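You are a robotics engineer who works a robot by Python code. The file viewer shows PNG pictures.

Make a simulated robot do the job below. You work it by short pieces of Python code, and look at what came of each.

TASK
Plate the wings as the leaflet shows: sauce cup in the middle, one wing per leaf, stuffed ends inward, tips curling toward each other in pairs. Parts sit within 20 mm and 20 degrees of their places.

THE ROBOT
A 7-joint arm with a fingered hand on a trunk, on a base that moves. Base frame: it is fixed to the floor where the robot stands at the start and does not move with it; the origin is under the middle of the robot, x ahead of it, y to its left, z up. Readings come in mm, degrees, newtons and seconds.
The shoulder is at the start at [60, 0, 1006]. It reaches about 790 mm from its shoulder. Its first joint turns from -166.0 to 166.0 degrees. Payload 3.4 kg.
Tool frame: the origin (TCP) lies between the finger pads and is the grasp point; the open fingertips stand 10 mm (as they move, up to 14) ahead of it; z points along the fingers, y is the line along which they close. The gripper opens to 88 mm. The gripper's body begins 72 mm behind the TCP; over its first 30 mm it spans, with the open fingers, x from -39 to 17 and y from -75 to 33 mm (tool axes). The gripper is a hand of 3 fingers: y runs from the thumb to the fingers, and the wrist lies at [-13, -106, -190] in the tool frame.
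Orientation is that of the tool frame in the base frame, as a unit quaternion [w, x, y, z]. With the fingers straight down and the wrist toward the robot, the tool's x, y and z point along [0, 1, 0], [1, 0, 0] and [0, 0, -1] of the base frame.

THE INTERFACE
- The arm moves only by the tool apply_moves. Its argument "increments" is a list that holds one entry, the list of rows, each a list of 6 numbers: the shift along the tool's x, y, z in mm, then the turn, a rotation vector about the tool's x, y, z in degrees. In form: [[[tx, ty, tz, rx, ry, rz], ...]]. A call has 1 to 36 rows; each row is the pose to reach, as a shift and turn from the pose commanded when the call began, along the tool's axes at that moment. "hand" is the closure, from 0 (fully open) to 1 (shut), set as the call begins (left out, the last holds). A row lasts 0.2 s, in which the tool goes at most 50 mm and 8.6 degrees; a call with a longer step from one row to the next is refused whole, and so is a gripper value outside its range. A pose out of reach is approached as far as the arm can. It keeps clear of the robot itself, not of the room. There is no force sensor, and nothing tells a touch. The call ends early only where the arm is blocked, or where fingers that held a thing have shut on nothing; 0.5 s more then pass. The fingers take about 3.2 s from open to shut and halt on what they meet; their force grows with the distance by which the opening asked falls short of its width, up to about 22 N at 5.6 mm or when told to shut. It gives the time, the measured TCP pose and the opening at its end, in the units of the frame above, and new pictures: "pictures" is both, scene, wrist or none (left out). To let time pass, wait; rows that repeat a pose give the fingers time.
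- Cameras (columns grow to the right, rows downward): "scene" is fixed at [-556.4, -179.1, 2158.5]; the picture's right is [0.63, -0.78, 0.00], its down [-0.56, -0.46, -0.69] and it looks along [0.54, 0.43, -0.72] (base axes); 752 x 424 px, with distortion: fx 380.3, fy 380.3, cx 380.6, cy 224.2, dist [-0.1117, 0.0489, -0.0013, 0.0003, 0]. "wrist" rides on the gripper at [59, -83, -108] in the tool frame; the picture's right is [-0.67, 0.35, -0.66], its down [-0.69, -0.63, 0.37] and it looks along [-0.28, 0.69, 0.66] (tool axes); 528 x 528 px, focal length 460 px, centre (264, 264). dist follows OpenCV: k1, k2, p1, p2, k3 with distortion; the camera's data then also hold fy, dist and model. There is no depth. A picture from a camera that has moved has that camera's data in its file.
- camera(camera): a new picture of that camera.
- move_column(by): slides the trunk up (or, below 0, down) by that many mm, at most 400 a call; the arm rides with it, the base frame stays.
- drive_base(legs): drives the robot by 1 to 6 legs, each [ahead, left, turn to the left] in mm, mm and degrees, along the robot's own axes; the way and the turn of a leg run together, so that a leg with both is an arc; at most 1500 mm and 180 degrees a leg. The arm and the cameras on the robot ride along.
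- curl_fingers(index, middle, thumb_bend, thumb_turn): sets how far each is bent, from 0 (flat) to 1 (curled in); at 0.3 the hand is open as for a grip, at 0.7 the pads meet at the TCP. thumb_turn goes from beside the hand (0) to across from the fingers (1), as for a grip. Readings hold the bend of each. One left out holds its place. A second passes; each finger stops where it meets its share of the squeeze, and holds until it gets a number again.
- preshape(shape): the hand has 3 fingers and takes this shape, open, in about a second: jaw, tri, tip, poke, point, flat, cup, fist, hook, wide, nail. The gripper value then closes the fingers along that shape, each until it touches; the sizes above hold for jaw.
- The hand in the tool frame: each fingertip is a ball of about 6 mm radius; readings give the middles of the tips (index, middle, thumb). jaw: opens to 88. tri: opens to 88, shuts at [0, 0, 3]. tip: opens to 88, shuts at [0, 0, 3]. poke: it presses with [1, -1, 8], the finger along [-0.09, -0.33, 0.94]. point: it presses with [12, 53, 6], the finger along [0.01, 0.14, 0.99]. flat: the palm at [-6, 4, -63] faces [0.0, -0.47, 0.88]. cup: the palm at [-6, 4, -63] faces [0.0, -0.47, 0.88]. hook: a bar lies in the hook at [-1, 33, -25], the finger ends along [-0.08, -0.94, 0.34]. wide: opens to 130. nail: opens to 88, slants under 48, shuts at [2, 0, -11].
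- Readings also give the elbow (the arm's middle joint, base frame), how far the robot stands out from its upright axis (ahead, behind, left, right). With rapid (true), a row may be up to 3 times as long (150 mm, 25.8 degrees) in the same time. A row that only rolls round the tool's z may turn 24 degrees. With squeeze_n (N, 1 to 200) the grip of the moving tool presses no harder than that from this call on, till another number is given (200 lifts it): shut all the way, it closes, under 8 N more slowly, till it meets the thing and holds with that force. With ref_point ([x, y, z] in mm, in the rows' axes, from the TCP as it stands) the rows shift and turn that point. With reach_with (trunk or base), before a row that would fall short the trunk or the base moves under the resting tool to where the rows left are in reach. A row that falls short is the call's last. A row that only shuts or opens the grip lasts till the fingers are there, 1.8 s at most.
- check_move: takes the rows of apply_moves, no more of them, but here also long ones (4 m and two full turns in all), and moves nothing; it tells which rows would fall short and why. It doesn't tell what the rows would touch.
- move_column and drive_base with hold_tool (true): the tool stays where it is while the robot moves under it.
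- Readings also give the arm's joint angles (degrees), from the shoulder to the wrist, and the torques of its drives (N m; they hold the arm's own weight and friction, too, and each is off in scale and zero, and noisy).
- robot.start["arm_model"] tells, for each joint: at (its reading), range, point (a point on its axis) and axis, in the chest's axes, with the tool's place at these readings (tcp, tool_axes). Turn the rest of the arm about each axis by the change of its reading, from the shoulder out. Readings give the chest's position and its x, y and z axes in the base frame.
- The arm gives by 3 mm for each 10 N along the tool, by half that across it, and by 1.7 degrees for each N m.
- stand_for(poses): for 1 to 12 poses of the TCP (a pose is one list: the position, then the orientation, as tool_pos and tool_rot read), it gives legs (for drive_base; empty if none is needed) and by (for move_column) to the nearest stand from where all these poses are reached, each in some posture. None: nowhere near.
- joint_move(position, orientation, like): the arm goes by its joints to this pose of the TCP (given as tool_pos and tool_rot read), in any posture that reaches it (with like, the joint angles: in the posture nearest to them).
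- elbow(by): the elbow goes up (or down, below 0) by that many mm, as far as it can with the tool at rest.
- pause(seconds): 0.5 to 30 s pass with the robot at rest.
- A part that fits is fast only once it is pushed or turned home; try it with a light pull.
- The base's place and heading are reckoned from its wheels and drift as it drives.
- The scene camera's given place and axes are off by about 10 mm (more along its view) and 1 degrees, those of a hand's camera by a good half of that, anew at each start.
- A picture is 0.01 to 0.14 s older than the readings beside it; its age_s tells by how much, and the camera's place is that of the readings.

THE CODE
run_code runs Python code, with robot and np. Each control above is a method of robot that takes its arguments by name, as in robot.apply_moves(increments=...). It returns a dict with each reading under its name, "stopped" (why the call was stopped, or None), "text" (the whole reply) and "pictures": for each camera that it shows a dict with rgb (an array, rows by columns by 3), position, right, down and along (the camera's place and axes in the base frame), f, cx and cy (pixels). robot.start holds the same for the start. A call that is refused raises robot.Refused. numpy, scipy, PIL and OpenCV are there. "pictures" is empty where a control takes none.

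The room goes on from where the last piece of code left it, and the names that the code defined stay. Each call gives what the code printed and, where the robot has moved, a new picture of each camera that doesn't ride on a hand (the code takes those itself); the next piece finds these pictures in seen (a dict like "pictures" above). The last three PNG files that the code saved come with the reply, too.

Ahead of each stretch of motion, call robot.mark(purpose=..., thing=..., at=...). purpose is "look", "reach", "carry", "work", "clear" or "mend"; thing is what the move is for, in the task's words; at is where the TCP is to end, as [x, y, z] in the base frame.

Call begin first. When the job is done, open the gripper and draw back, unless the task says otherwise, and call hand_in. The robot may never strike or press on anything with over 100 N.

Request:
begin()

```text
The code runs in /workdir/runs/start0.
time: 0.0
tool_pos: [318.9, 338.4, 1191.6]
tool_rot: [0.0, 0.707, 0.707, -0.001]
width: 87.8
shape: jaw
bend: [0.3, 0.3, 0.3, 0.97]
fingertips: [[5.3, 49.4, 2.2], [-9.1, 50.1, 2.5], [0.0, -50.1, 1.6]]
joint angles: [-60.8, 8.5, 4.3, 64.8, -33.7, 89.2, 60.1]
joint torques: [-0.44, -6.33, 0.46, -3.6, -0.45, -0.21, 0.06]
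elbow: [91.9, 62.7, 1260.7]
trunk travel left (down, up): [-479.0, 111.0]
robot x, y, heading: [-0.3, 0.8, -0.1]
stands out: [384.0, 245.0, 415.0, 236.0]
chest position: [-1.5, 1.2, 1005.5]
chest axes: [[1.0, 0.0, 0.0006], [0.0, 1.0, -0.001], [-0.0006, 0.001, 1.0]]
at 0 s; pictures: scene
```

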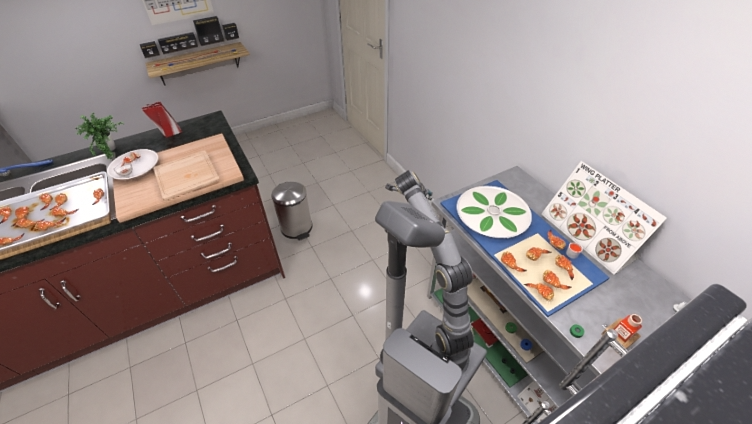

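```python
from PIL import Image
import cv2, os
print({k:v for k,v in robot.start.items() if k not in('pictures',)})
s=robot.camera(camera='scene'); w=robot.camera(camera='wrist')
print(s['text'],w['text'])
S=s['pictures']['scene'];W=w['pictures']['wrist']
print({k:v for k,v in S.items() if k!='rgb'});print({k:v for k,v in W.items() if k!='rgb'})
Image.fromarray(S['rgb']).crop((430,140,690,340)).resize((1300,1000),Image.LANCZOS).save('a.png')
Image.fromarray(W['rgb']).save('w.png')
```

```text
{'stopped': None, 'text': 'time: 0.0\ntool_pos: [318.9, 338.4, 1191.6]\ntool_rot: [0.0, 0.707, 0.707, -0.001]\nwidth: 87.8\nshape: jaw\nbend: [0.3, 0.3, 0.3, 0.97]\nfingertips: [[5.3, 49.4, 2.2], [-9.1, 50.1, 2.5], [0.0, -50.1, 1.6]]\njoint angles: [-60.8, 8.5, 4.3, 64.8, -33.7, 89.2, 60.1]\njoint torques: [-0.44, -6.33, 0.46, -3.6, -0.45, -0.21, 0.06]\nelbow: [91.9, 62.7, 1260.7]\ntrunk travel left (down, up): [-479.0, 111.0]\nrobot x, y, heading: [-0.3, 0.8, -0.1]\nstands out: [384.0, 245.0, 415.0, 236.0]\nchest position: [-1.5, 1.2, 1005.5]\nchest axes: [[1.0, 0.0, 0.0006], [0.0, 1.0, -0.001], [-0.0006, 0.001, 1.0]]', 'time': 0.0, 'tool_pos': [318.9, 338.4, 1191.6], 'tool_rot': [0.0, 0.707, 0.707, -0.001], 'width': 87.8, 'shape': 'jaw', 'bend': [0.3, 0.3, 0.3, 0.97], 'fingertips': [[5.3, 49.4, 2.2], [-9.1, 50.1, 2.5], [0.0, -50.1, 1.6]], 'joint angles': [-60.8, 8.5, 4.3, 64.8, -33.7, 89.2, 60.1], 'joint torques': [-0.44, -6.33, 0.46, -3.6, -0.45, -0.21, 0.06], 'elbow': [91.9, 62.7, 1260.7], 'trunk travel left (down, up)': [-479.0, 111.0], 'robot x, y, heading': [-0.3, 0.8, -0.1], 'stands out': [384.0, 245.0, 415.0, 236.0], 'chest position': [-1.5, 1.2, 1005.5], 'chest axes': [[1.0, 0.0, 0.0006], [0.0, 1.0, -0.001], [-0.0006, 0.001, 1.0]], 'arm_model': {'at': [-60.78, 8.45, 4.31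, 64.77, -33.67, 89.2, 60.08], 'range': [[-164.0, 164.0], [-84.0, 118.0], [-147.0, 147.0], [2.0, 147.0], [-164.0, 164.0], [-115.0, 115.0], [-172.0, 172.0]], 'point': [[60.5, -0.9, -153.2], [60.6, -1.0, 0.3], [66.3, 8.9, 77.6], [93.7, 62.8, 252.9], [130.4, 139.8, 314.5], [216.3, 322.8, 375.6], [258.4, 322.8, 319.7]], 'axis': [[-0.0006, 0.001, -1.0], [-0.8727, 0.4882, 0.0011], [0.0724, 0.1273, 0.9892], [-0.9066, 0.4219, 0.0121], [0.407, 0.8663, 0.2897], [-0.6925, 0.4994, -0.5206], [0.6012, 0.0008, -0.7991]], 'slides': [False, False, False, False, False, False, False], 'tcp': [322.1, 335.6, 185.8], 'tool_axes': [[0.0002, 1.0, 0.0011], [1.0, -0.0002, -0.0007], [-0.0007, 0.0011, -1.0]]}}
taken taken
{'position': array([-556.4, -179.1, 2158.5]), 'right': array([ 0.6285, -0.7778,  0.    ]), 'down': array([-0.5632, -0.4551, -0.6898]), 'along': array([ 0.5365,  0.4335, -0.724 ]), 'f': 380.3, 'cx': 380.6, 'cy': 224.2, 'fy': 380.3, 'dist': array([-0.1117,  0.0489, -0.0013,  0.0003,  0.    ]), 'model': 'radial', 'age_s': 0.08}
{'position': array([ 237.2,  396.2, 1298.7]), 'right': array([ 0.3471, -0.6694,  0.6568]), 'down': array([-0.6306, -0.685 , -0.3649]), 'along': array([ 0.6942, -0.2875, -0.66  ]), 'f': 460.5, 'cx': 264.0, 'cy': 264.0, 'age_s': 0.024}
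at 0 s; pictures: a.png, w.png
```

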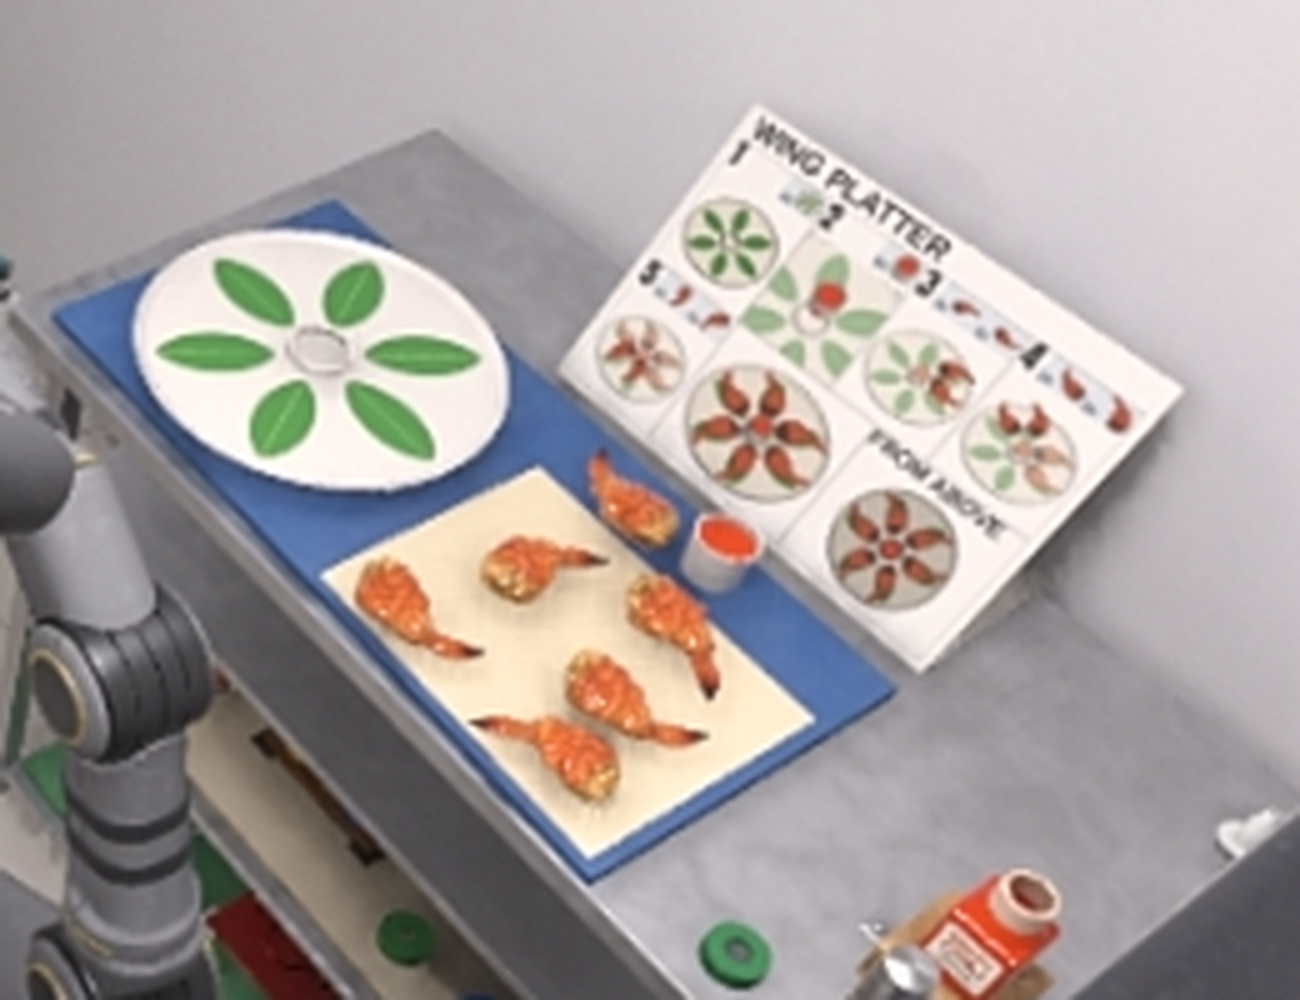

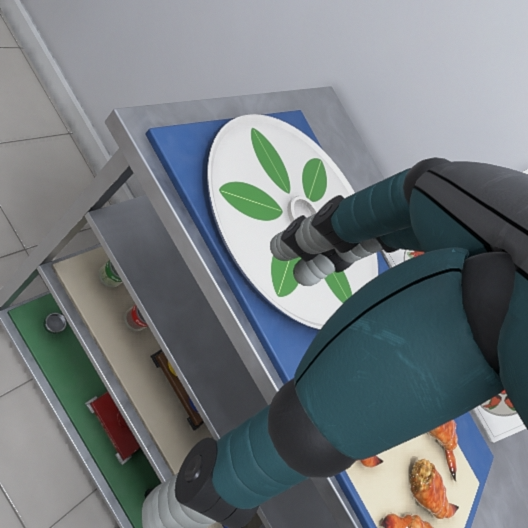

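```python
from scipy.spatial.transform import Rotation as Rot, Slerp
def ray(C,u,v):
    K=np.array([[C['f'],0,C['cx']],[0,C.get('fy',C['f']),C['cy']],[0,0,1.]])
    d=C.get('dist',None)
    p=cv2.undistortPoints(np.array([[[u,v]]],float),K,None if d is None else np.array(d))[0,0]
    r=np.array(C['right'])*p[0]+np.array(C['down'])*p[1]+np.array(C['along'])
    return np.array(C['position'],float),r/np.linalg.norm(r)
def onz(C,u,v,z):
    o,r=ray(C,u,v); return o+r*(z-o[2])/r[2]
def proj(C,P):
    P=np.atleast_2d(P)-np.array(C['position'])
    x=P@np.array(C['right']);y=P@np.array(C['down']);z=P@np.array(C['along'])
    x=x/z;y=y/z
    d=C.get('dist',None)
    if d is not None:
        r2=x*x+y*y;k=1+d[0]*r2+d[1]*r2*r2+d[4]*r2**3
        x,y=x*k+2*d[2]*x*y+d[3]*(r2+2*x*x),y*k+d[2]*(r2+2*y*y)+2*d[3]*x*y
    return np.stack([C['f']*x+C['cx'],C.get('fy',C['f'])*y+C['cy']],-1)
def tri(obs):
    A=np.zeros((3,3));b=np.zeros(3);rs=[]
    for C,u,v in obs:
        o,r=ray(C,u,v);M=np.eye(3)-np.outer(r,r);A+=M;b+=M@o;rs.append((o,M))
    p=np.linalg.solve(A,b)
    return p,[round(float(np.linalg.norm(M@(p-o))),1) for o,M in rs]
def ortho(C,z,x0,x1,y0,y1,s=2,rgb=None):
    xs=np.arange(x1,x0,-1/s);ys=np.arange(y1,y0,-1/s)
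    X,Y=np.meshgrid(xs,ys,indexing='ij')
    uv=proj(C,np.stack([X.ravel(),Y.ravel(),np.full(X.size,z)],-1)).reshape(X.shape+(2,)).astype(np.float32)
    im=cv2.remap(C['rgb'] if rgb is None else rgb,uv[...,0],uv[...,1],cv2.INTER_CUBIC)
    return im
def grid(im,x0,x1,y0,y1,s=2,st=50):
    im=im.copy();ov=im.copy()
    for x in range(int(np.ceil(x0/st)*st),int(x1),st):
        r=int((x1-x)*s);cv2.line(ov,(0,r),(im.shape[1],r),(0,0,0),1)
    for y in range(int(np.ceil(y0/st)*st),int(y1),st):
        c=int((y1-y)*s);cv2.line(ov,(c,0),(c,im.shape[0]),(0,0,0),1)
    im=cv2.addWeighted(im,.7,ov,.3,0)
    for x in range(int(np.ceil(x0/st)*st),int(x1),st): cv2.putText(im,str(x),(2,int((x1-x)*s)-2),0,.45,(255,0,255),1)
    for y in range(int(np.ceil(y0/st)*st),int(y1),st): cv2.putText(im,str(y),(int((y1-y)*s)+2,12),0,.45,(255,0,255),1)
    return im
def zoom(C,box,k,name,st=10):
    rgb=C['rgb'] if isinstance(C,dict) else C
    x0,y0,x1,y1=box
    im=np.array(Image.fromarray(rgb).crop(box).resize(((x1-x0)*k,(y1-y0)*k),Image.LANCZOS))
    if st:
        for x in range(-(-x0//st)*st,x1,st):
            c=int((x-x0+.5)*k);cv2.line(im,(c,0),(c,8),(255,0,255),1);cv2.putText(im,str(x),(c-12,20),0,.4,(255,0,255),1)
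        for y in range(-(-y0//st)*st,y1,st):
            c=int((y-y0+.5)*k);cv2.line(im,(0,c),(8,c),(255,0,255),1);cv2.putText(im,str(y),(10,c+4),0,.4,(255,0,255),1)
    Image.fromarray(im).save(name)
def avg(cam,n=8):
    ps=[robot.camera(camera=cam)['pictures'][cam] for i in range(n)]
    C=dict(ps[0]);C['rgb']=np.mean([p['rgb'].astype(float) for p in ps],0).round().astype(np.uint8);return C
S0=avg('scene');W0=avg('wrist',3)
def sa(u,v): return (S0,430+u/5-.5,140+v/5-.5)
for n,a,b in [('mat nl',(52,311),(147,129)),('mat fl',(335,199),(301,110)),('tab fl',(435,128),(332,86)),('leafA tip',(216,260),(252,127)),('leafB tip',(157,351),(219,188)),('leafA in',(290,323),(289,193)),('leafB in',(274,352),(283,212)),('leafF tip',(378,262),(319,158)),('leafC tip',(260,457),(280,297)),('wing tip',(710,697),(454,480))]:
    print(n,*tri([sa(*a),(W0,*b)]))
zoom(S0,(535,155,675,280),9,'a.png',0)
```

```text
mat nl [667.41799294 441.57456019 907.21351069] [0.1, 0.1]
mat fl [1001.6866485   305.13009778  902.68973279] [1.6, 1.6]
tab fl [1201.13918875  279.01012908  889.38817394] [2.1, 2.1]
leafA tip [826.67524944 351.3593712  914.48545438] [0.2, 0.2]
leafB tip [681.18922187 332.52933085 911.45563155] [1.2, 1.2]
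leafA in [787.74962861 248.85256768 915.15732471] [2.1, 2.1]
leafB in [743.10343523 242.3006959  915.85935919] [0.9, 0.9]
leafF tip [945.54008711 227.70927866 898.97722692] [0.4, 0.4]
leafC tip [618.02106956 188.40831644 914.97463559] [1.1, 1.1]
wing tip [ 623.90338044 -233.45996396  901.38769717] [1.8, 1.8]
at 0 s; pictures: a.png
```

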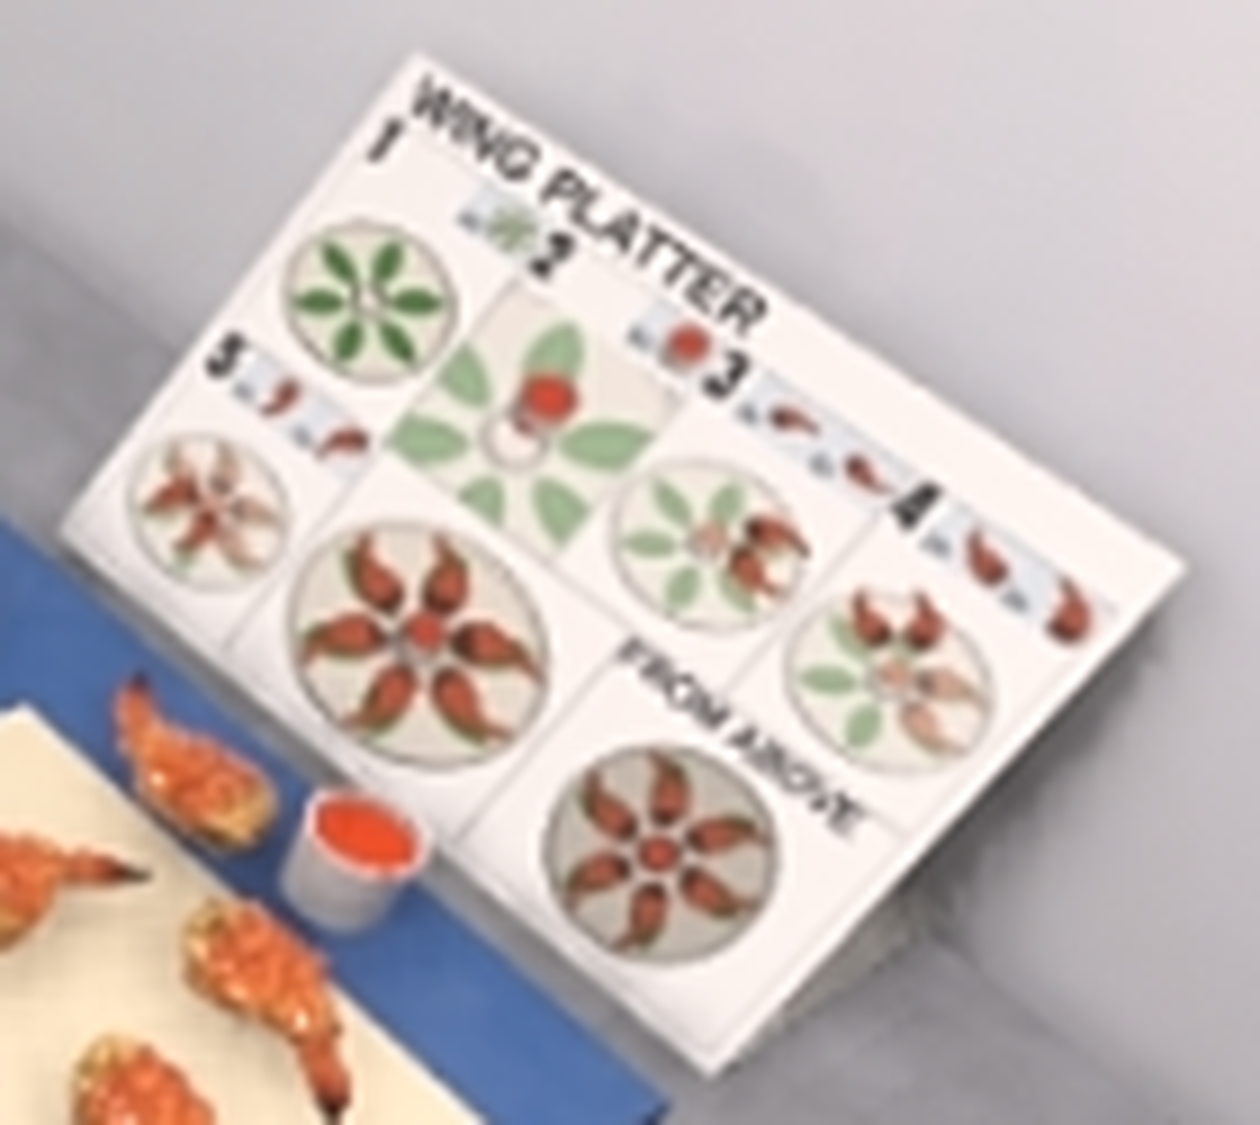

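```python
B=(250,1250,-650,550)
Image.fromarray(grid(ortho(S0,905,*B,s=1.2),*B,s=1.2)).save('a.png')
src=np.float32([[415,52],[1187,567],[712,1078],[60,540]])/9+[535-.5,155-.5]
H=cv2.getPerspectiveTransform(src.astype(np.float32),np.float32([[0,0],[1400,0],[1400,1000],[0,1000]]))
Image.fromarray(cv2.warpPerspective(S0['rgb'],H,(1400,1000),flags=cv2.INTER_LANCZOS4)).save('b.png')
Image.fromarray(grid(ortho(W0,905,*B,s=1.2),*B,s=1.2)).save('c.png')
```

```text
at 0 s; pictures: a.png, b.png, c.png
```

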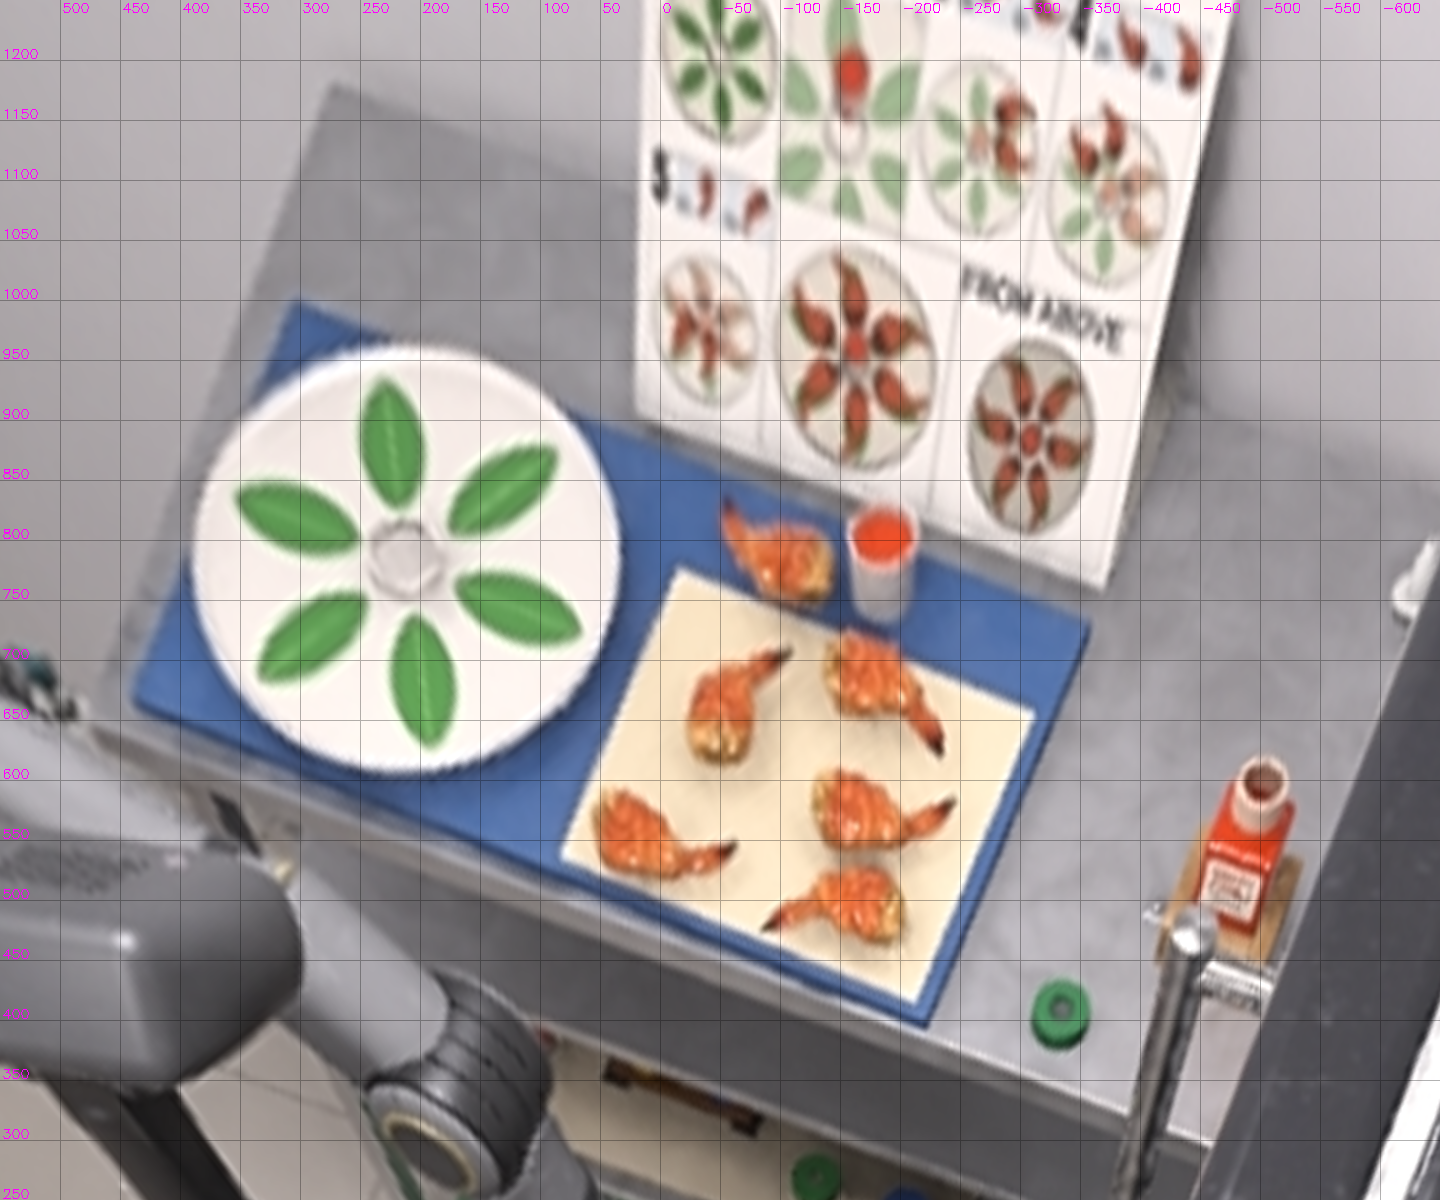

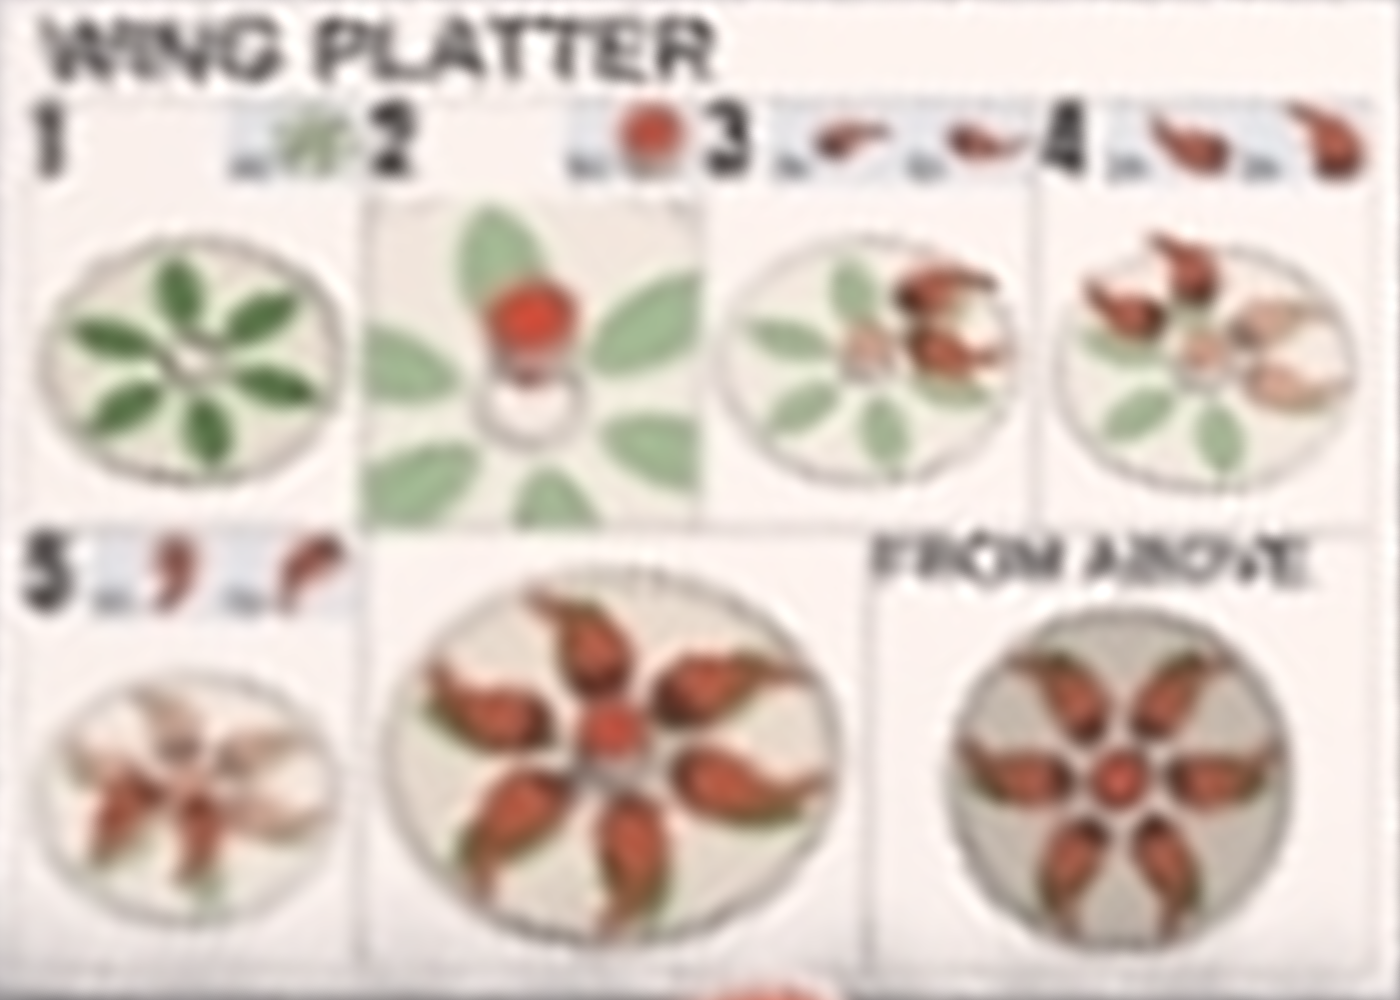

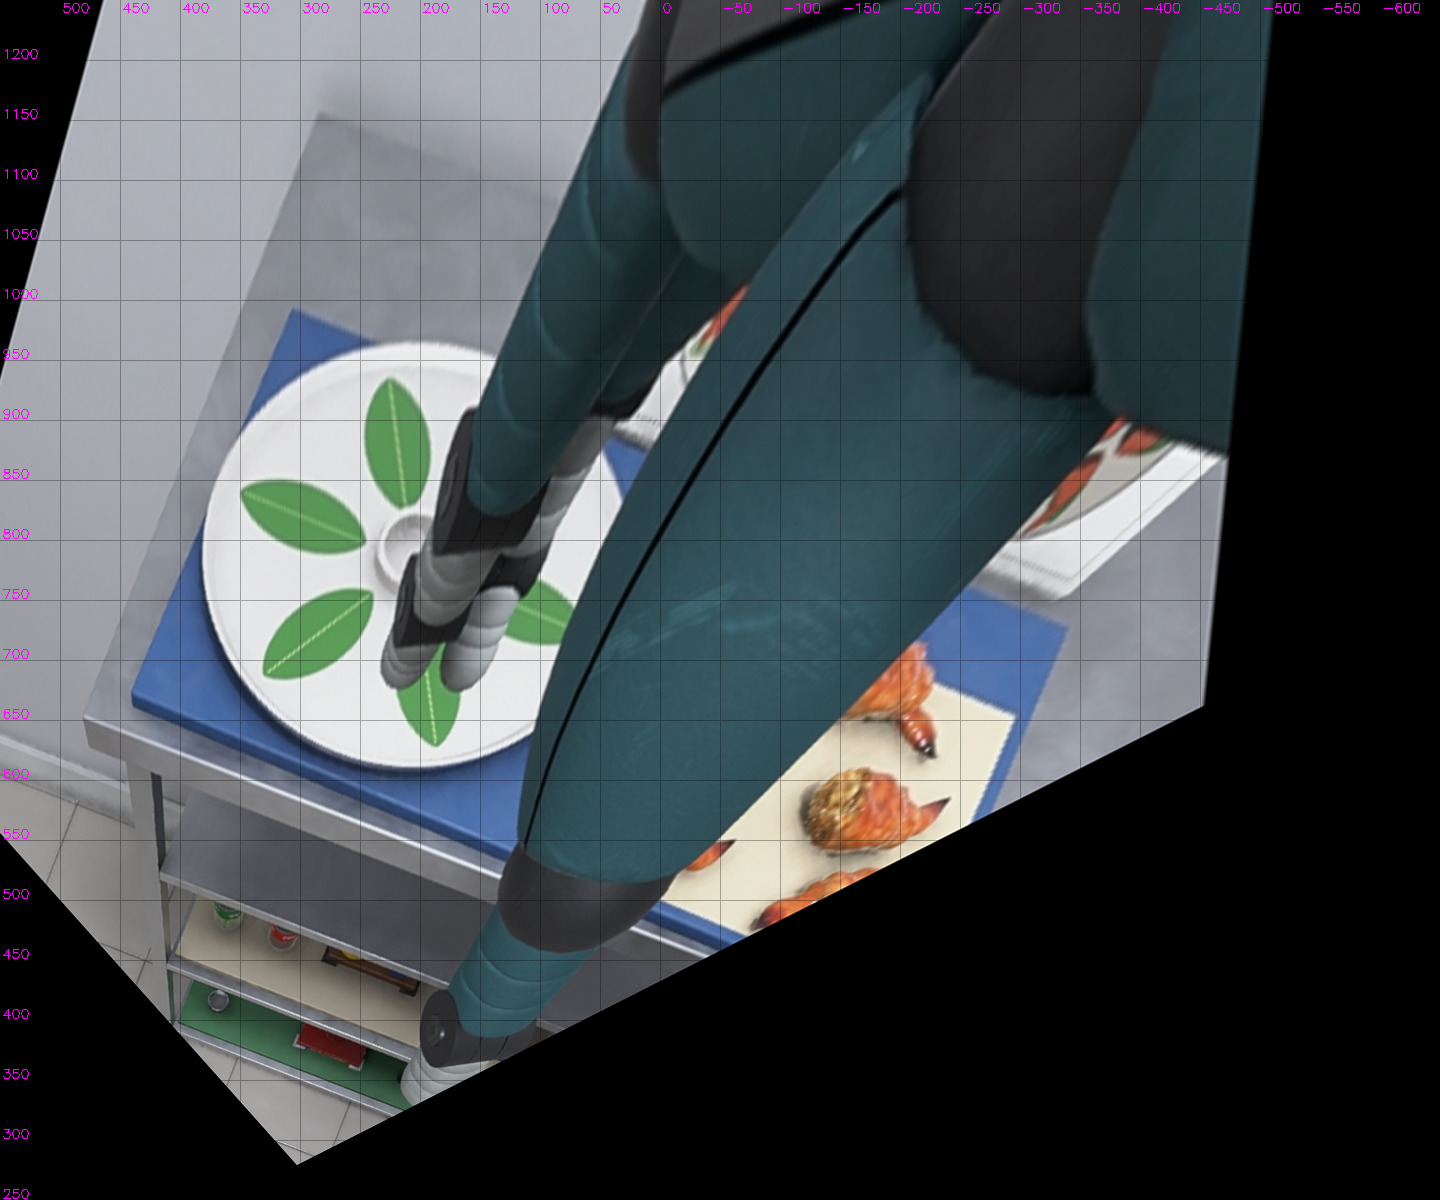

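```python
AM=robot.start['arm_model']
def Rpsi(psi,tx=0,ty=0):
    a=np.radians(psi);y=np.array([np.cos(a),np.sin(a),0]);z=np.array([0,0,-1.]);x=np.cross(y,z)
    return np.stack([x,y,z],1)@Rot.from_rotvec([tx,ty,0],degrees=True).as_matrix()
def quat(R):
    q=Rot.from_matrix(R).as_quat();return [q[3],q[0],q[1],q[2]]
def Rq(q): return Rot.from_quat([q[1],q[2],q[3],q[0]]).as_matrix()
def pose(p,psi): return [float(v) for v in list(p)+quat(Rpsi(psi))]
c=np.array([785,210.])
def lf(a,r=85): return [*(c+r*np.array([np.cos(np.radians(a)),np.sin(np.radians(a))])),925]
base=[pose([755,-185,930],-22),pose([785,210,940],-22),pose([770,-110,915],-10),pose([640,-50,915],80),pose([485,-165,915],-10),pose(lf(67),-23),pose(lf(307),37),pose(lf(187),-83),pose(lf(127),37)]
for nm,ex in [('E->7',[pose(lf(7),97)]),('F->7',[pose(lf(7),-83),pose([545,20,915],140)]),('F->7 b',[pose(lf(7),-83)]),('none',[])]:
    print(nm,robot.stand_for(poses=base+ex)['text'])
zoom(S0,(340,160,560,424),5,'a.png',20)
```

```text
E->7 legs: [[300.0, 150.0, 0.0], [0.0, 0.0, -15.0]]
by: 100.0
F->7 legs: [[300.0, 150.0, 0.0], [0.0, 0.0, -15.0]]
by: 0.0
F->7 b legs: [[300.0, 150.0, 0.0], [0.0, 0.0, -15.0]]
by: 0.0
none legs: [[300.0, 150.0, 0.0], [0.0, 0.0, -15.0]]
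by: 0.0
at 0 s; pictures: scene, a.png
```

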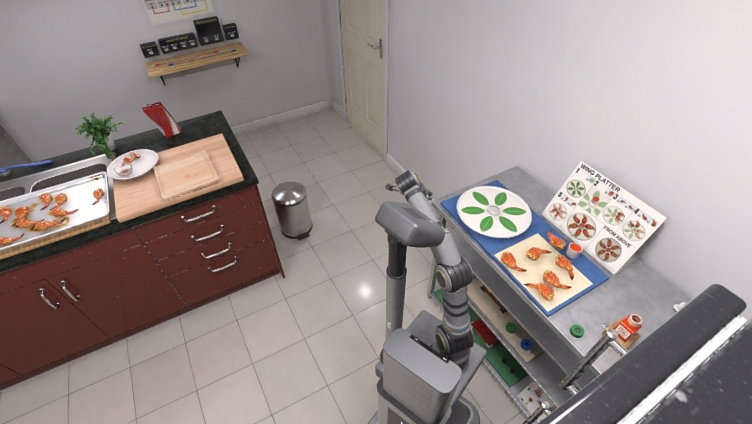

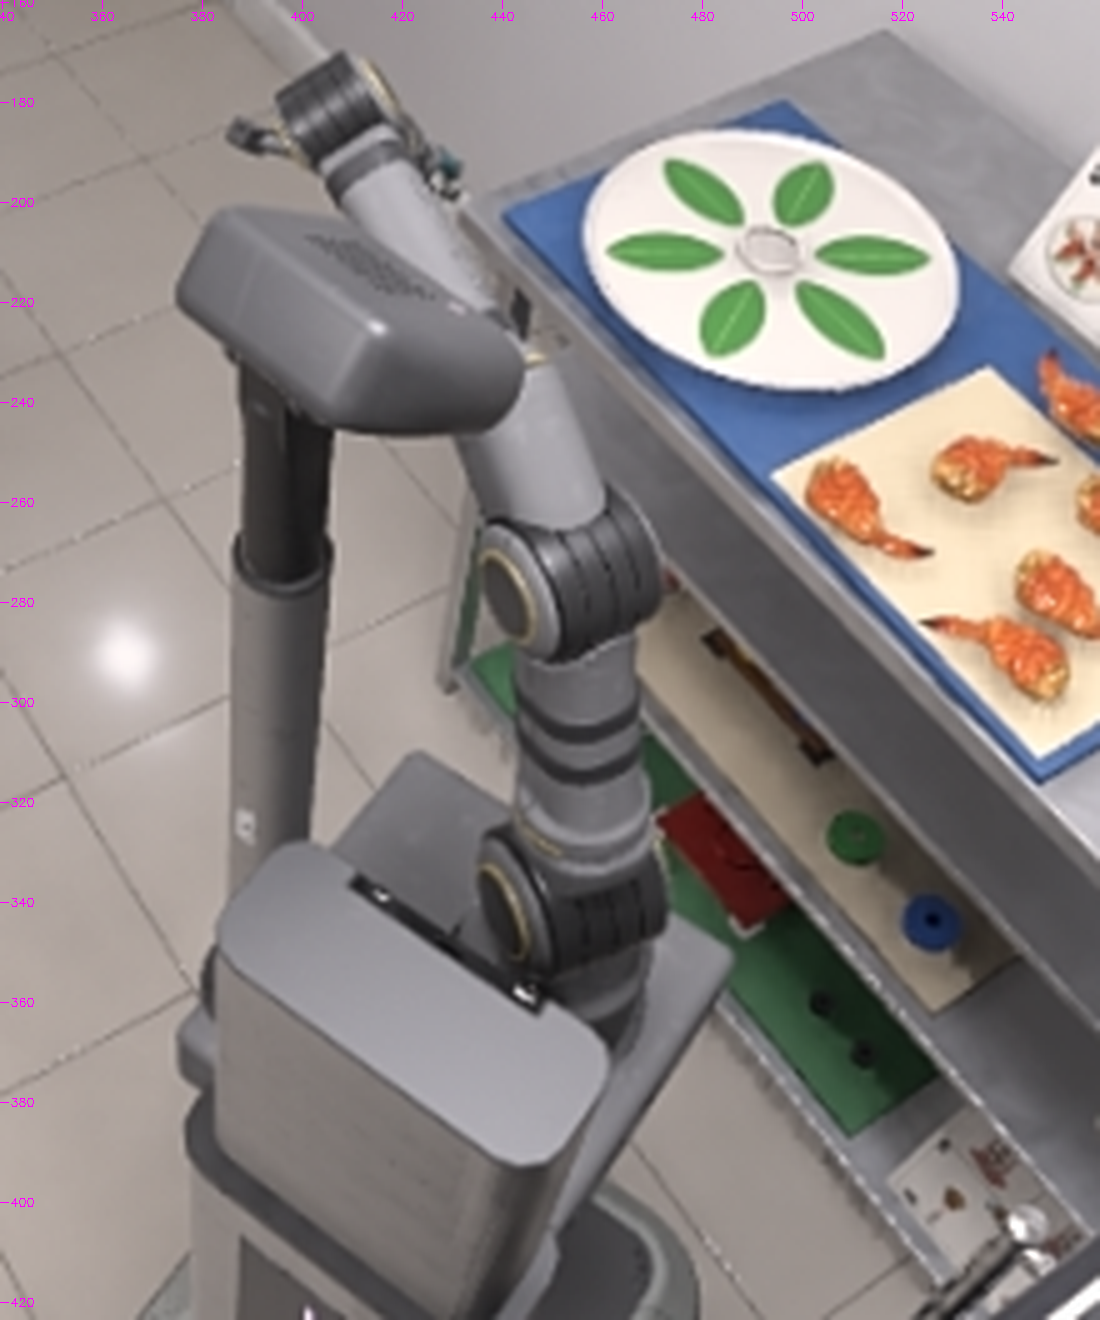

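```python
th=np.radians(-22.2);N=np.array([np.cos(th),np.sin(th)]);T=np.array([-np.sin(th),np.cos(th)])
def nt(p): return np.round([p[:2]@N,p[:2]@T],0)
for z in (800,850): print('platform',z,onz(S0,423,310,z),onz(S0,486,351,z))
for z in (150,250,300): print('base',z,onz(S0,479,420,z),onz(S0,473,405,z),onz(S0,459,396,z))
print('leg foot',onz(S0,429,297,0),nt(onz(S0,429,297,0)))
for z in (885,895):
  print('table edge',z,nt(onz(W0,114,110,z)),nt(onz(W0,280,385,z)),nt(onz(S0,433,201,z)),nt(onz(S0,560,332,z)))
p,e=tri([(S0,434,291),(W0,9,312)]);print('green shelf corner',p,nt(p),e)
for z in (100,150,200): print('low shelf',z,nt(onz(S0,525,415,z)),nt(onz(S0,484,361,z)),nt(onz(W0,0,322,z)),nt(onz(W0,120,528,z)))
B=(-400,1000,-700,700)
Image.fromarray(grid(ortho(S0,200,*B,s=.8),*B,s=.8,st=100)).save('a.png')
```

```text
platform 800 [182.35889931 195.12581927 800.        ] [183.63289654 -96.46156267 800.        ]
platform 850 [155.16865642 181.35232573 850.        ] [156.3957638  -99.50309515 850.        ]
base 150 [ 186.85099587 -212.0659737   150.        ] [ 232.85873951 -150.21431392  150.        ] [228.08249915 -68.79455731 150.        ]
base 250 [ 149.8457185  -210.42465064  250.        ] [ 193.56281023 -151.652486    250.        ] [189.02437123 -74.28648873 250.        ]
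base 300 [ 131.34307982 -209.60398911  300.        ] [ 173.91484559 -152.37157203  300.        ] [169.49530728 -77.03245445 300.        ]
leg foot [724.32790443 441.04849097   0.        ] [504. 682.]
table edge 885 [440. 702.] [457. 315.] [440. 700.] [ 456. -124.]
table edge 895 [431. 696.] [448. 319.] [433. 692.] [ 449. -126.]
green shelf corner [727.46316884 411.54051119  97.97619714] [518. 656.] [3.5, 3.5]
low shelf 100 [ 494. -222.] [495. 121.] [492. 641.] [500.  65.]
low shelf 150 [ 471. -225.] [472. 109.] [474. 633.] [482.  81.]
low shelf 200 [ 449. -229.] [449.  97.] [457. 625.] [464.  97.]
at 0 s; pictures: a.png
```

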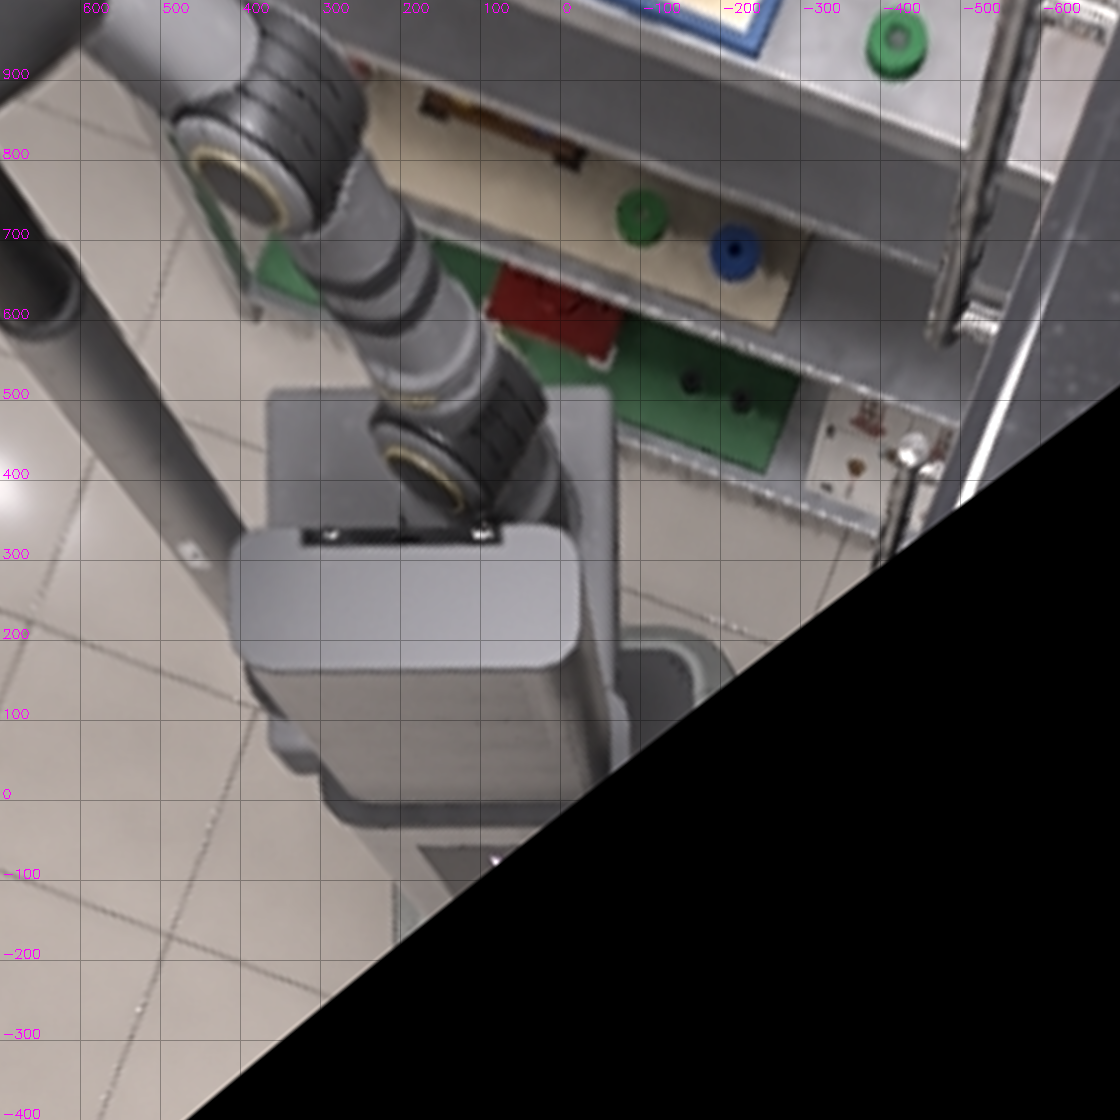

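```python
q0=np.array(AM['at']);PT=np.array(AM['point']);AX=np.array(AM['axis']);AX/=np.linalg.norm(AX,axis=1)[:,None];RG=np.array(AM['range'])
def fk(q):
    R=np.eye(3);t=np.zeros(3);ps=[];ax=[]
    for i in range(7):
        ps.append(R@PT[i]+t);ax.append(R@AX[i])
        Ri=Rot.from_rotvec(AX[i]*np.radians(q[i]-q0[i])).as_matrix()
        t=t+R@(PT[i]-Ri@PT[i]);R=R@Ri
    return R@np.array(AM['tcp'])+t,R@np.array(AM['tool_axes']).T,np.array(ps),np.array(ax)
def ik(p,R,q,it=60):
    q=q.copy()
    for k in range(it):
        pp,RR,ps,ax=fk(q)
        e=np.r_[(p-pp)/300,Rot.from_matrix(R@RR.T).as_rotvec()]
        J=np.r_[np.cross(ax,pp-ps).T/300,ax.T]
        Ji=J.T@np.linalg.inv(J@J.T+1e-3*np.eye(6))
        g=np.zeros(7);g[2]=-np.radians(q[2])*.1
        dq=Ji@e+(np.eye(7)-Ji@J)@g
        dq*=min(1,.2/np.abs(dq).max())
        q=np.clip(q+np.degrees(dq),RG[:,0],RG[:,1])
    return q,np.linalg.norm(e[:3])*300,np.degrees(np.linalg.norm(e[3:]))
tests={'cup':([755,-185,930],-22),'cup up':([755,-185,1010],-22),'ring':([785,210,940],-22),'A':([770,-110,915],-10),'A67':(lf(67),-23),'B':([640,-50,915],80),'B307':(lf(307),37),'C':([680,-175,915],-20),'C187':(lf(187),-83),'E':([560,-165,915],-20),'E247':(lf(247),-23),'E7':(lf(7),97),'F':([485,-165,915],-10),'F7':(lf(7),-83),'F127':(lf(127),37),'D':([545,20,915],-40),'D2':([545,20,915],140),'D127':(lf(127),-143)}
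for n_,t_,up in [(195,290,90)]:
    b=N*n_+T*t_;Rb=Rot.from_euler('z',-21.5,degrees=True).as_matrix();ch=np.r_[b,1005.5+up];print(b)
    for k,(p,psi) in tests.items():
        q,e1,e2=ik(Rb.T@(np.array(p)-ch),Rb.T@Rpsi(psi),np.array([0,40,0,80,0,30,0.]),100)
        print(k,q.round(0),round(e1,1),round(e2,1),np.linalg.norm(fk(q)[2][5]-PT[1]).round())
```

```text
[290.11859222 194.82351617]
cup [ 27.  37.   2.  91.  38.  22. -57.] 0.0 0.0 450.0
cup up [ 26.  29.   0.  88.  28.  32. -45.] 0.0 0.0 461.0
ring [-34.  17.  -1. 121. -62.  22.  88.] 0.0 0.0 344.0
A [ 23.  33.   4. 100.  50.  21. -75.] 0.0 0.0 421.0
A67 [-44.  28.  -1. 107. -57.  30.  92.] 0.0 0.0 398.0
B [  28.   36.    1.   95.   29.   75. -143.] 0.0 0.0 437.0
B307 [ -6.  33.   2.  99.  52.  35. -92.] 0.0 0.0 426.0
C [ 36.  29.   3. 107.  58.  22. -86.] 0.0 0.0 396.0
C187 [-44.  21.  -1. 118. -42.  60. 133.] 0.0 0.0 355.0
E [  51.   19.    2.  124.   68.   29. -110.] 0.0 0.0 331.0
E247 [-58.  16. -40. 131. -56.   5.  79.] 0.1 0.0 304.0
E7 [ -16.   63.    0.   47.   36.   82. -111.] 0.0 0.0 552.0
F [  64.   19.    1.  124.   58.   43. -121.] 0.0 0.0 333.0
F7 [-39.  53.  -0.  64. -38.  74. 114.] 0.0 0.0 521.0
F127 [ -21.   14.    7.  129.   74.   17. -100.] 0.0 0.0 313.0
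D [ 19. -84.  10. 147.  13.  44.  -5.] 327.7 36.8 233.0
D2 [  22.   23.    9.  118.   -0.   76. -172.] 1.5 2.7 357.0
D127 [-43.  47.  -0.  74.  -9.  95. 166.] 0.0 0.0 499.0
at 0 s; pictures: none, as the robot has not moved
```

```python
for n_,t_,up in [(150,330,0),(140,330,60),(160,350,60)]:
    b=N*n_+T*t_;Rb=Rot.from_euler('z',-21.5,degrees=True).as_matrix();ch=np.r_[b,1005.5+up];print('---',n_,t_,up,b)
    for k,(p,psi) in tests.items():
        pl=Rb.T@(np.array(p)-ch);w_=pl+Rb.T@Rpsi(psi)@np.array([-13,-106,-190])
        q,e1,e2=ik(pl,Rb.T@Rpsi(psi),np.array([-np.degrees(np.arctan2(w_[1],w_[0]-60)),30,0,90,0,40,0.]),80)
        print(k,q.round(0),round(e1,1),round(e2,1),np.linalg.norm(w_-PT[1]).round())
```

```text
--- 150 330 0 [263.56804737 248.86117496]
cup [ 28.  42.   1.  65.  23.  42. -40.] 0.0 0.0 520.0
cup up [ 28.  40.   0.  53.  19.  55. -34.] 0.0 0.0 543.0
ring [-24.  10.  -0. 111. -31.  29.  47.] 0.0 0.0 383.0
A [ 23.  35.   1.  78.  31.  39. -54.] 0.0 0.0 487.0
A67 [-35.  20.  -1. 100. -38.  35.  63.] 0.0 0.0 421.0
B [  30.   40.    1.   71.   27.   94. -134.] 0.0 0.0 505.0
B307 [ -1.  32.   1.  81.  39.  51. -78.] 0.0 0.0 480.0
C [ 35.  31.   1.  86.  34.  37. -59.] 0.0 0.0 466.0
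C187 [-35.  11.  -1. 112. -40.  67. 115.] 0.0 0.0 380.0
E [ 49.  17.   1. 105.  44.  40. -80.] 0.0 0.0 404.0
E247 [-11.   6.  -0. 119. -21.  21.  29.] 0.0 0.0 353.0
E7 [  -9.   67.    9.   23.   28.   99. -103.] 16.7 1.2 596.0
F [ 60.  17.   1. 106.  45.  53. -98.] 0.0 0.0 402.0
F7 [-32.  50.  -1.  52. -37.  83. 100.] 0.0 0.0 544.0
F127 [-17.   6.   1. 118.  44.  34. -73.] 0.0 0.0 355.0
D [ 26. -23.   0. 147.  14.  18. -19.] 18.3 2.1 224.0
D2 [  8.  22. -13. 100.   3.  96. 172.] 2.6 4.6 423.0
D127 [-36.  42.  -1.  65. -14. 107. 157.] 0.0 0.0 519.0
--- 140 330 60 [254.30934152 252.63958283]
cup [ 28.  48.   1.  65.  26.  35. -44.] 0.0 0.0 519.0
cup up [ 27.  44.   1.  58.  21.  46. -37.] 0.0 0.0 533.0
ring [-24.  18.  -2. 112. -42.  20.  59.] 0.0 0.0 377.0
A [ 23.  43.   2.  78.  35.  32. -59.] 0.0 0.0 487.0
A67 [-36.  27.  -2. 101. -46.  28.  72.] 0.0 0.0 418.0
B [  29.   47.    1.   71.   27.   88. -137.] 0.0 0.0 506.0
B307 [ -1.  40.   2.  81.  43.  46. -84.] 0.0 0.0 480.0
C [ 35.  38.   3.  86.  39.  31. -65.] 0.0 0.0 466.0
C187 [-34.  20.  -1. 113. -44.  59. 121.] 0.0 0.0 375.0
E [ 49.  25.   2. 106.  53.  33. -90.] 0.0 0.0 400.0
E247 [-13.  15.  -3. 120. -35.  11.  44.] 0.0 0.0 349.0
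E7 [ -10.   72.    3.   24.   32.   93. -108.] 16.6 1.5 598.0
F [  60.   25.    2.  107.   50.   46. -106.] 0.0 0.0 397.0
F7 [-32.  57.  -1.  52. -37.  77. 103.] 0.0 0.0 544.0
F127 [-16.  15.   1. 119.  57.  28. -89.] 0.0 0.0 351.0
D [ 13. -10. -11. 147.  47.   2. -53.] 41.4 4.5 213.0
D2 [  28.   30.   12.  100.   -4.   88. -172.] 1.9 3.4 422.0
D127 [-36.  49.  -1.  66. -14. 100. 158.] 0.0 0.0 517.0
--- 160 350 60 [280.38356896 263.60017879]
cup [ 31.  46.   2.  69.  29.  35. -49.] 0.0 0.0 511.0
cup up [ 30.  41.   1.  62.  24.  46. -42.] 0.0 0.0 525.0
ring [-22.  13.  -1. 119. -45.  18.  61.] 0.0 0.0 351.0
A [ 27.  40.   2.  82.  38.  33. -65.] 0.0 0.0 477.0
A67 [-35.  22.  -2. 109. -50.  26.  76.] 0.0 0.0 390.0
B [  32.   45.    1.   74.   25.   88. -140.] 0.0 0.0 498.0
B307 [  2.  35.   2.  88.  45.  45. -89.] 0.0 0.0 459.0
C [ 39.  37.   2.  88.  42.  32. -70.] 0.0 0.0 461.0
C187 [-33.  15.  -1. 120. -45.  58. 123.] 0.0 0.0 348.0
E [ 53.  26.   2. 106.  52.  36. -93.] 0.0 0.0 402.0
E247 [-10.  11.  -3. 125. -34.   9.  41.] 0.0 0.0 326.0
E7 [  -9.   74.    1.   21.   34.   98. -108.] 0.0 0.0 574.0
F [  64.   26.    1.  105.   49.   49. -107.] 0.0 0.0 404.0
F7 [-32.  48.  -1.  66. -38.  72. 107.] 0.0 0.0 516.0
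F127 [-14.  11.   1. 125.  60.  28. -94.] 0.0 0.0 326.0
D [ 31. -13.  -1. 147.  71.   8. -82.] 59.7 6.6 205.0
D2 [ 14.  28.  -9. 103.   1.  86. 172.] 1.5 2.6 410.0
D127 [-35.  42.  -1.  77. -14.  95. 159.] 0.0 0.0 490.0
at 0 s; pictures: none, as the robot has not moved
```

```python
b=N*160+T*345;a=np.radians(-21.5)
V=np.array([[np.sin(a),-(1-np.cos(a))],[1-np.cos(a),np.sin(a)]])/a
leg=np.linalg.solve(V,b);print(b,leg)
robot.mark(purpose='reach',thing='sauce cup',at=[699,457,1191])
st=robot.drive_base(legs=[[float(leg[0]),float(leg[1]),-21.5]]);print(st['text'])
W1=avg('wrist',3);Image.fromarray(W1['rgb']).resize((1056,1056),Image.LANCZOS).save('w.png')
```

```text
[278.49436502 258.97082587] [226.62992868 308.17679532]
time: 2.7
tool_pos: [694.8, 483.1, 1190.2]
tool_rot: [0.002, 0.818, 0.576, -0.002]
width: 87.7
shape: jaw
bend: [0.3, 0.3, 0.3, 0.97]
fingertips: [[5.3, 49.4, 2.2], [-9.1, 50.1, 2.5], [0.0, -50.1, 1.6]]
joint angles: [-60.8, 8.5, 4.3, 64.7, -33.8, 89.3, 60.1]
joint torques: [-0.45, -6.53, 0.48, -3.71, -0.48, -0.17, 0.07]
elbow: [388.6, 301.7, 1257.1]
trunk travel left (down, up): [-479.0, 111.0]
robot x, y, heading: [279.4, 274.9, -19.6]
stands out: [384.0, 279.0, 416.0, 278.0]
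chest position: [279.7, 274.0, 1005.9]
chest axes: [[0.9421, -0.3354, 0.0005], [0.3354, 0.9421, -0.0012], [-0.0001, 0.0013, 1.0]]
at 3 s; pictures: scene, w.png
```

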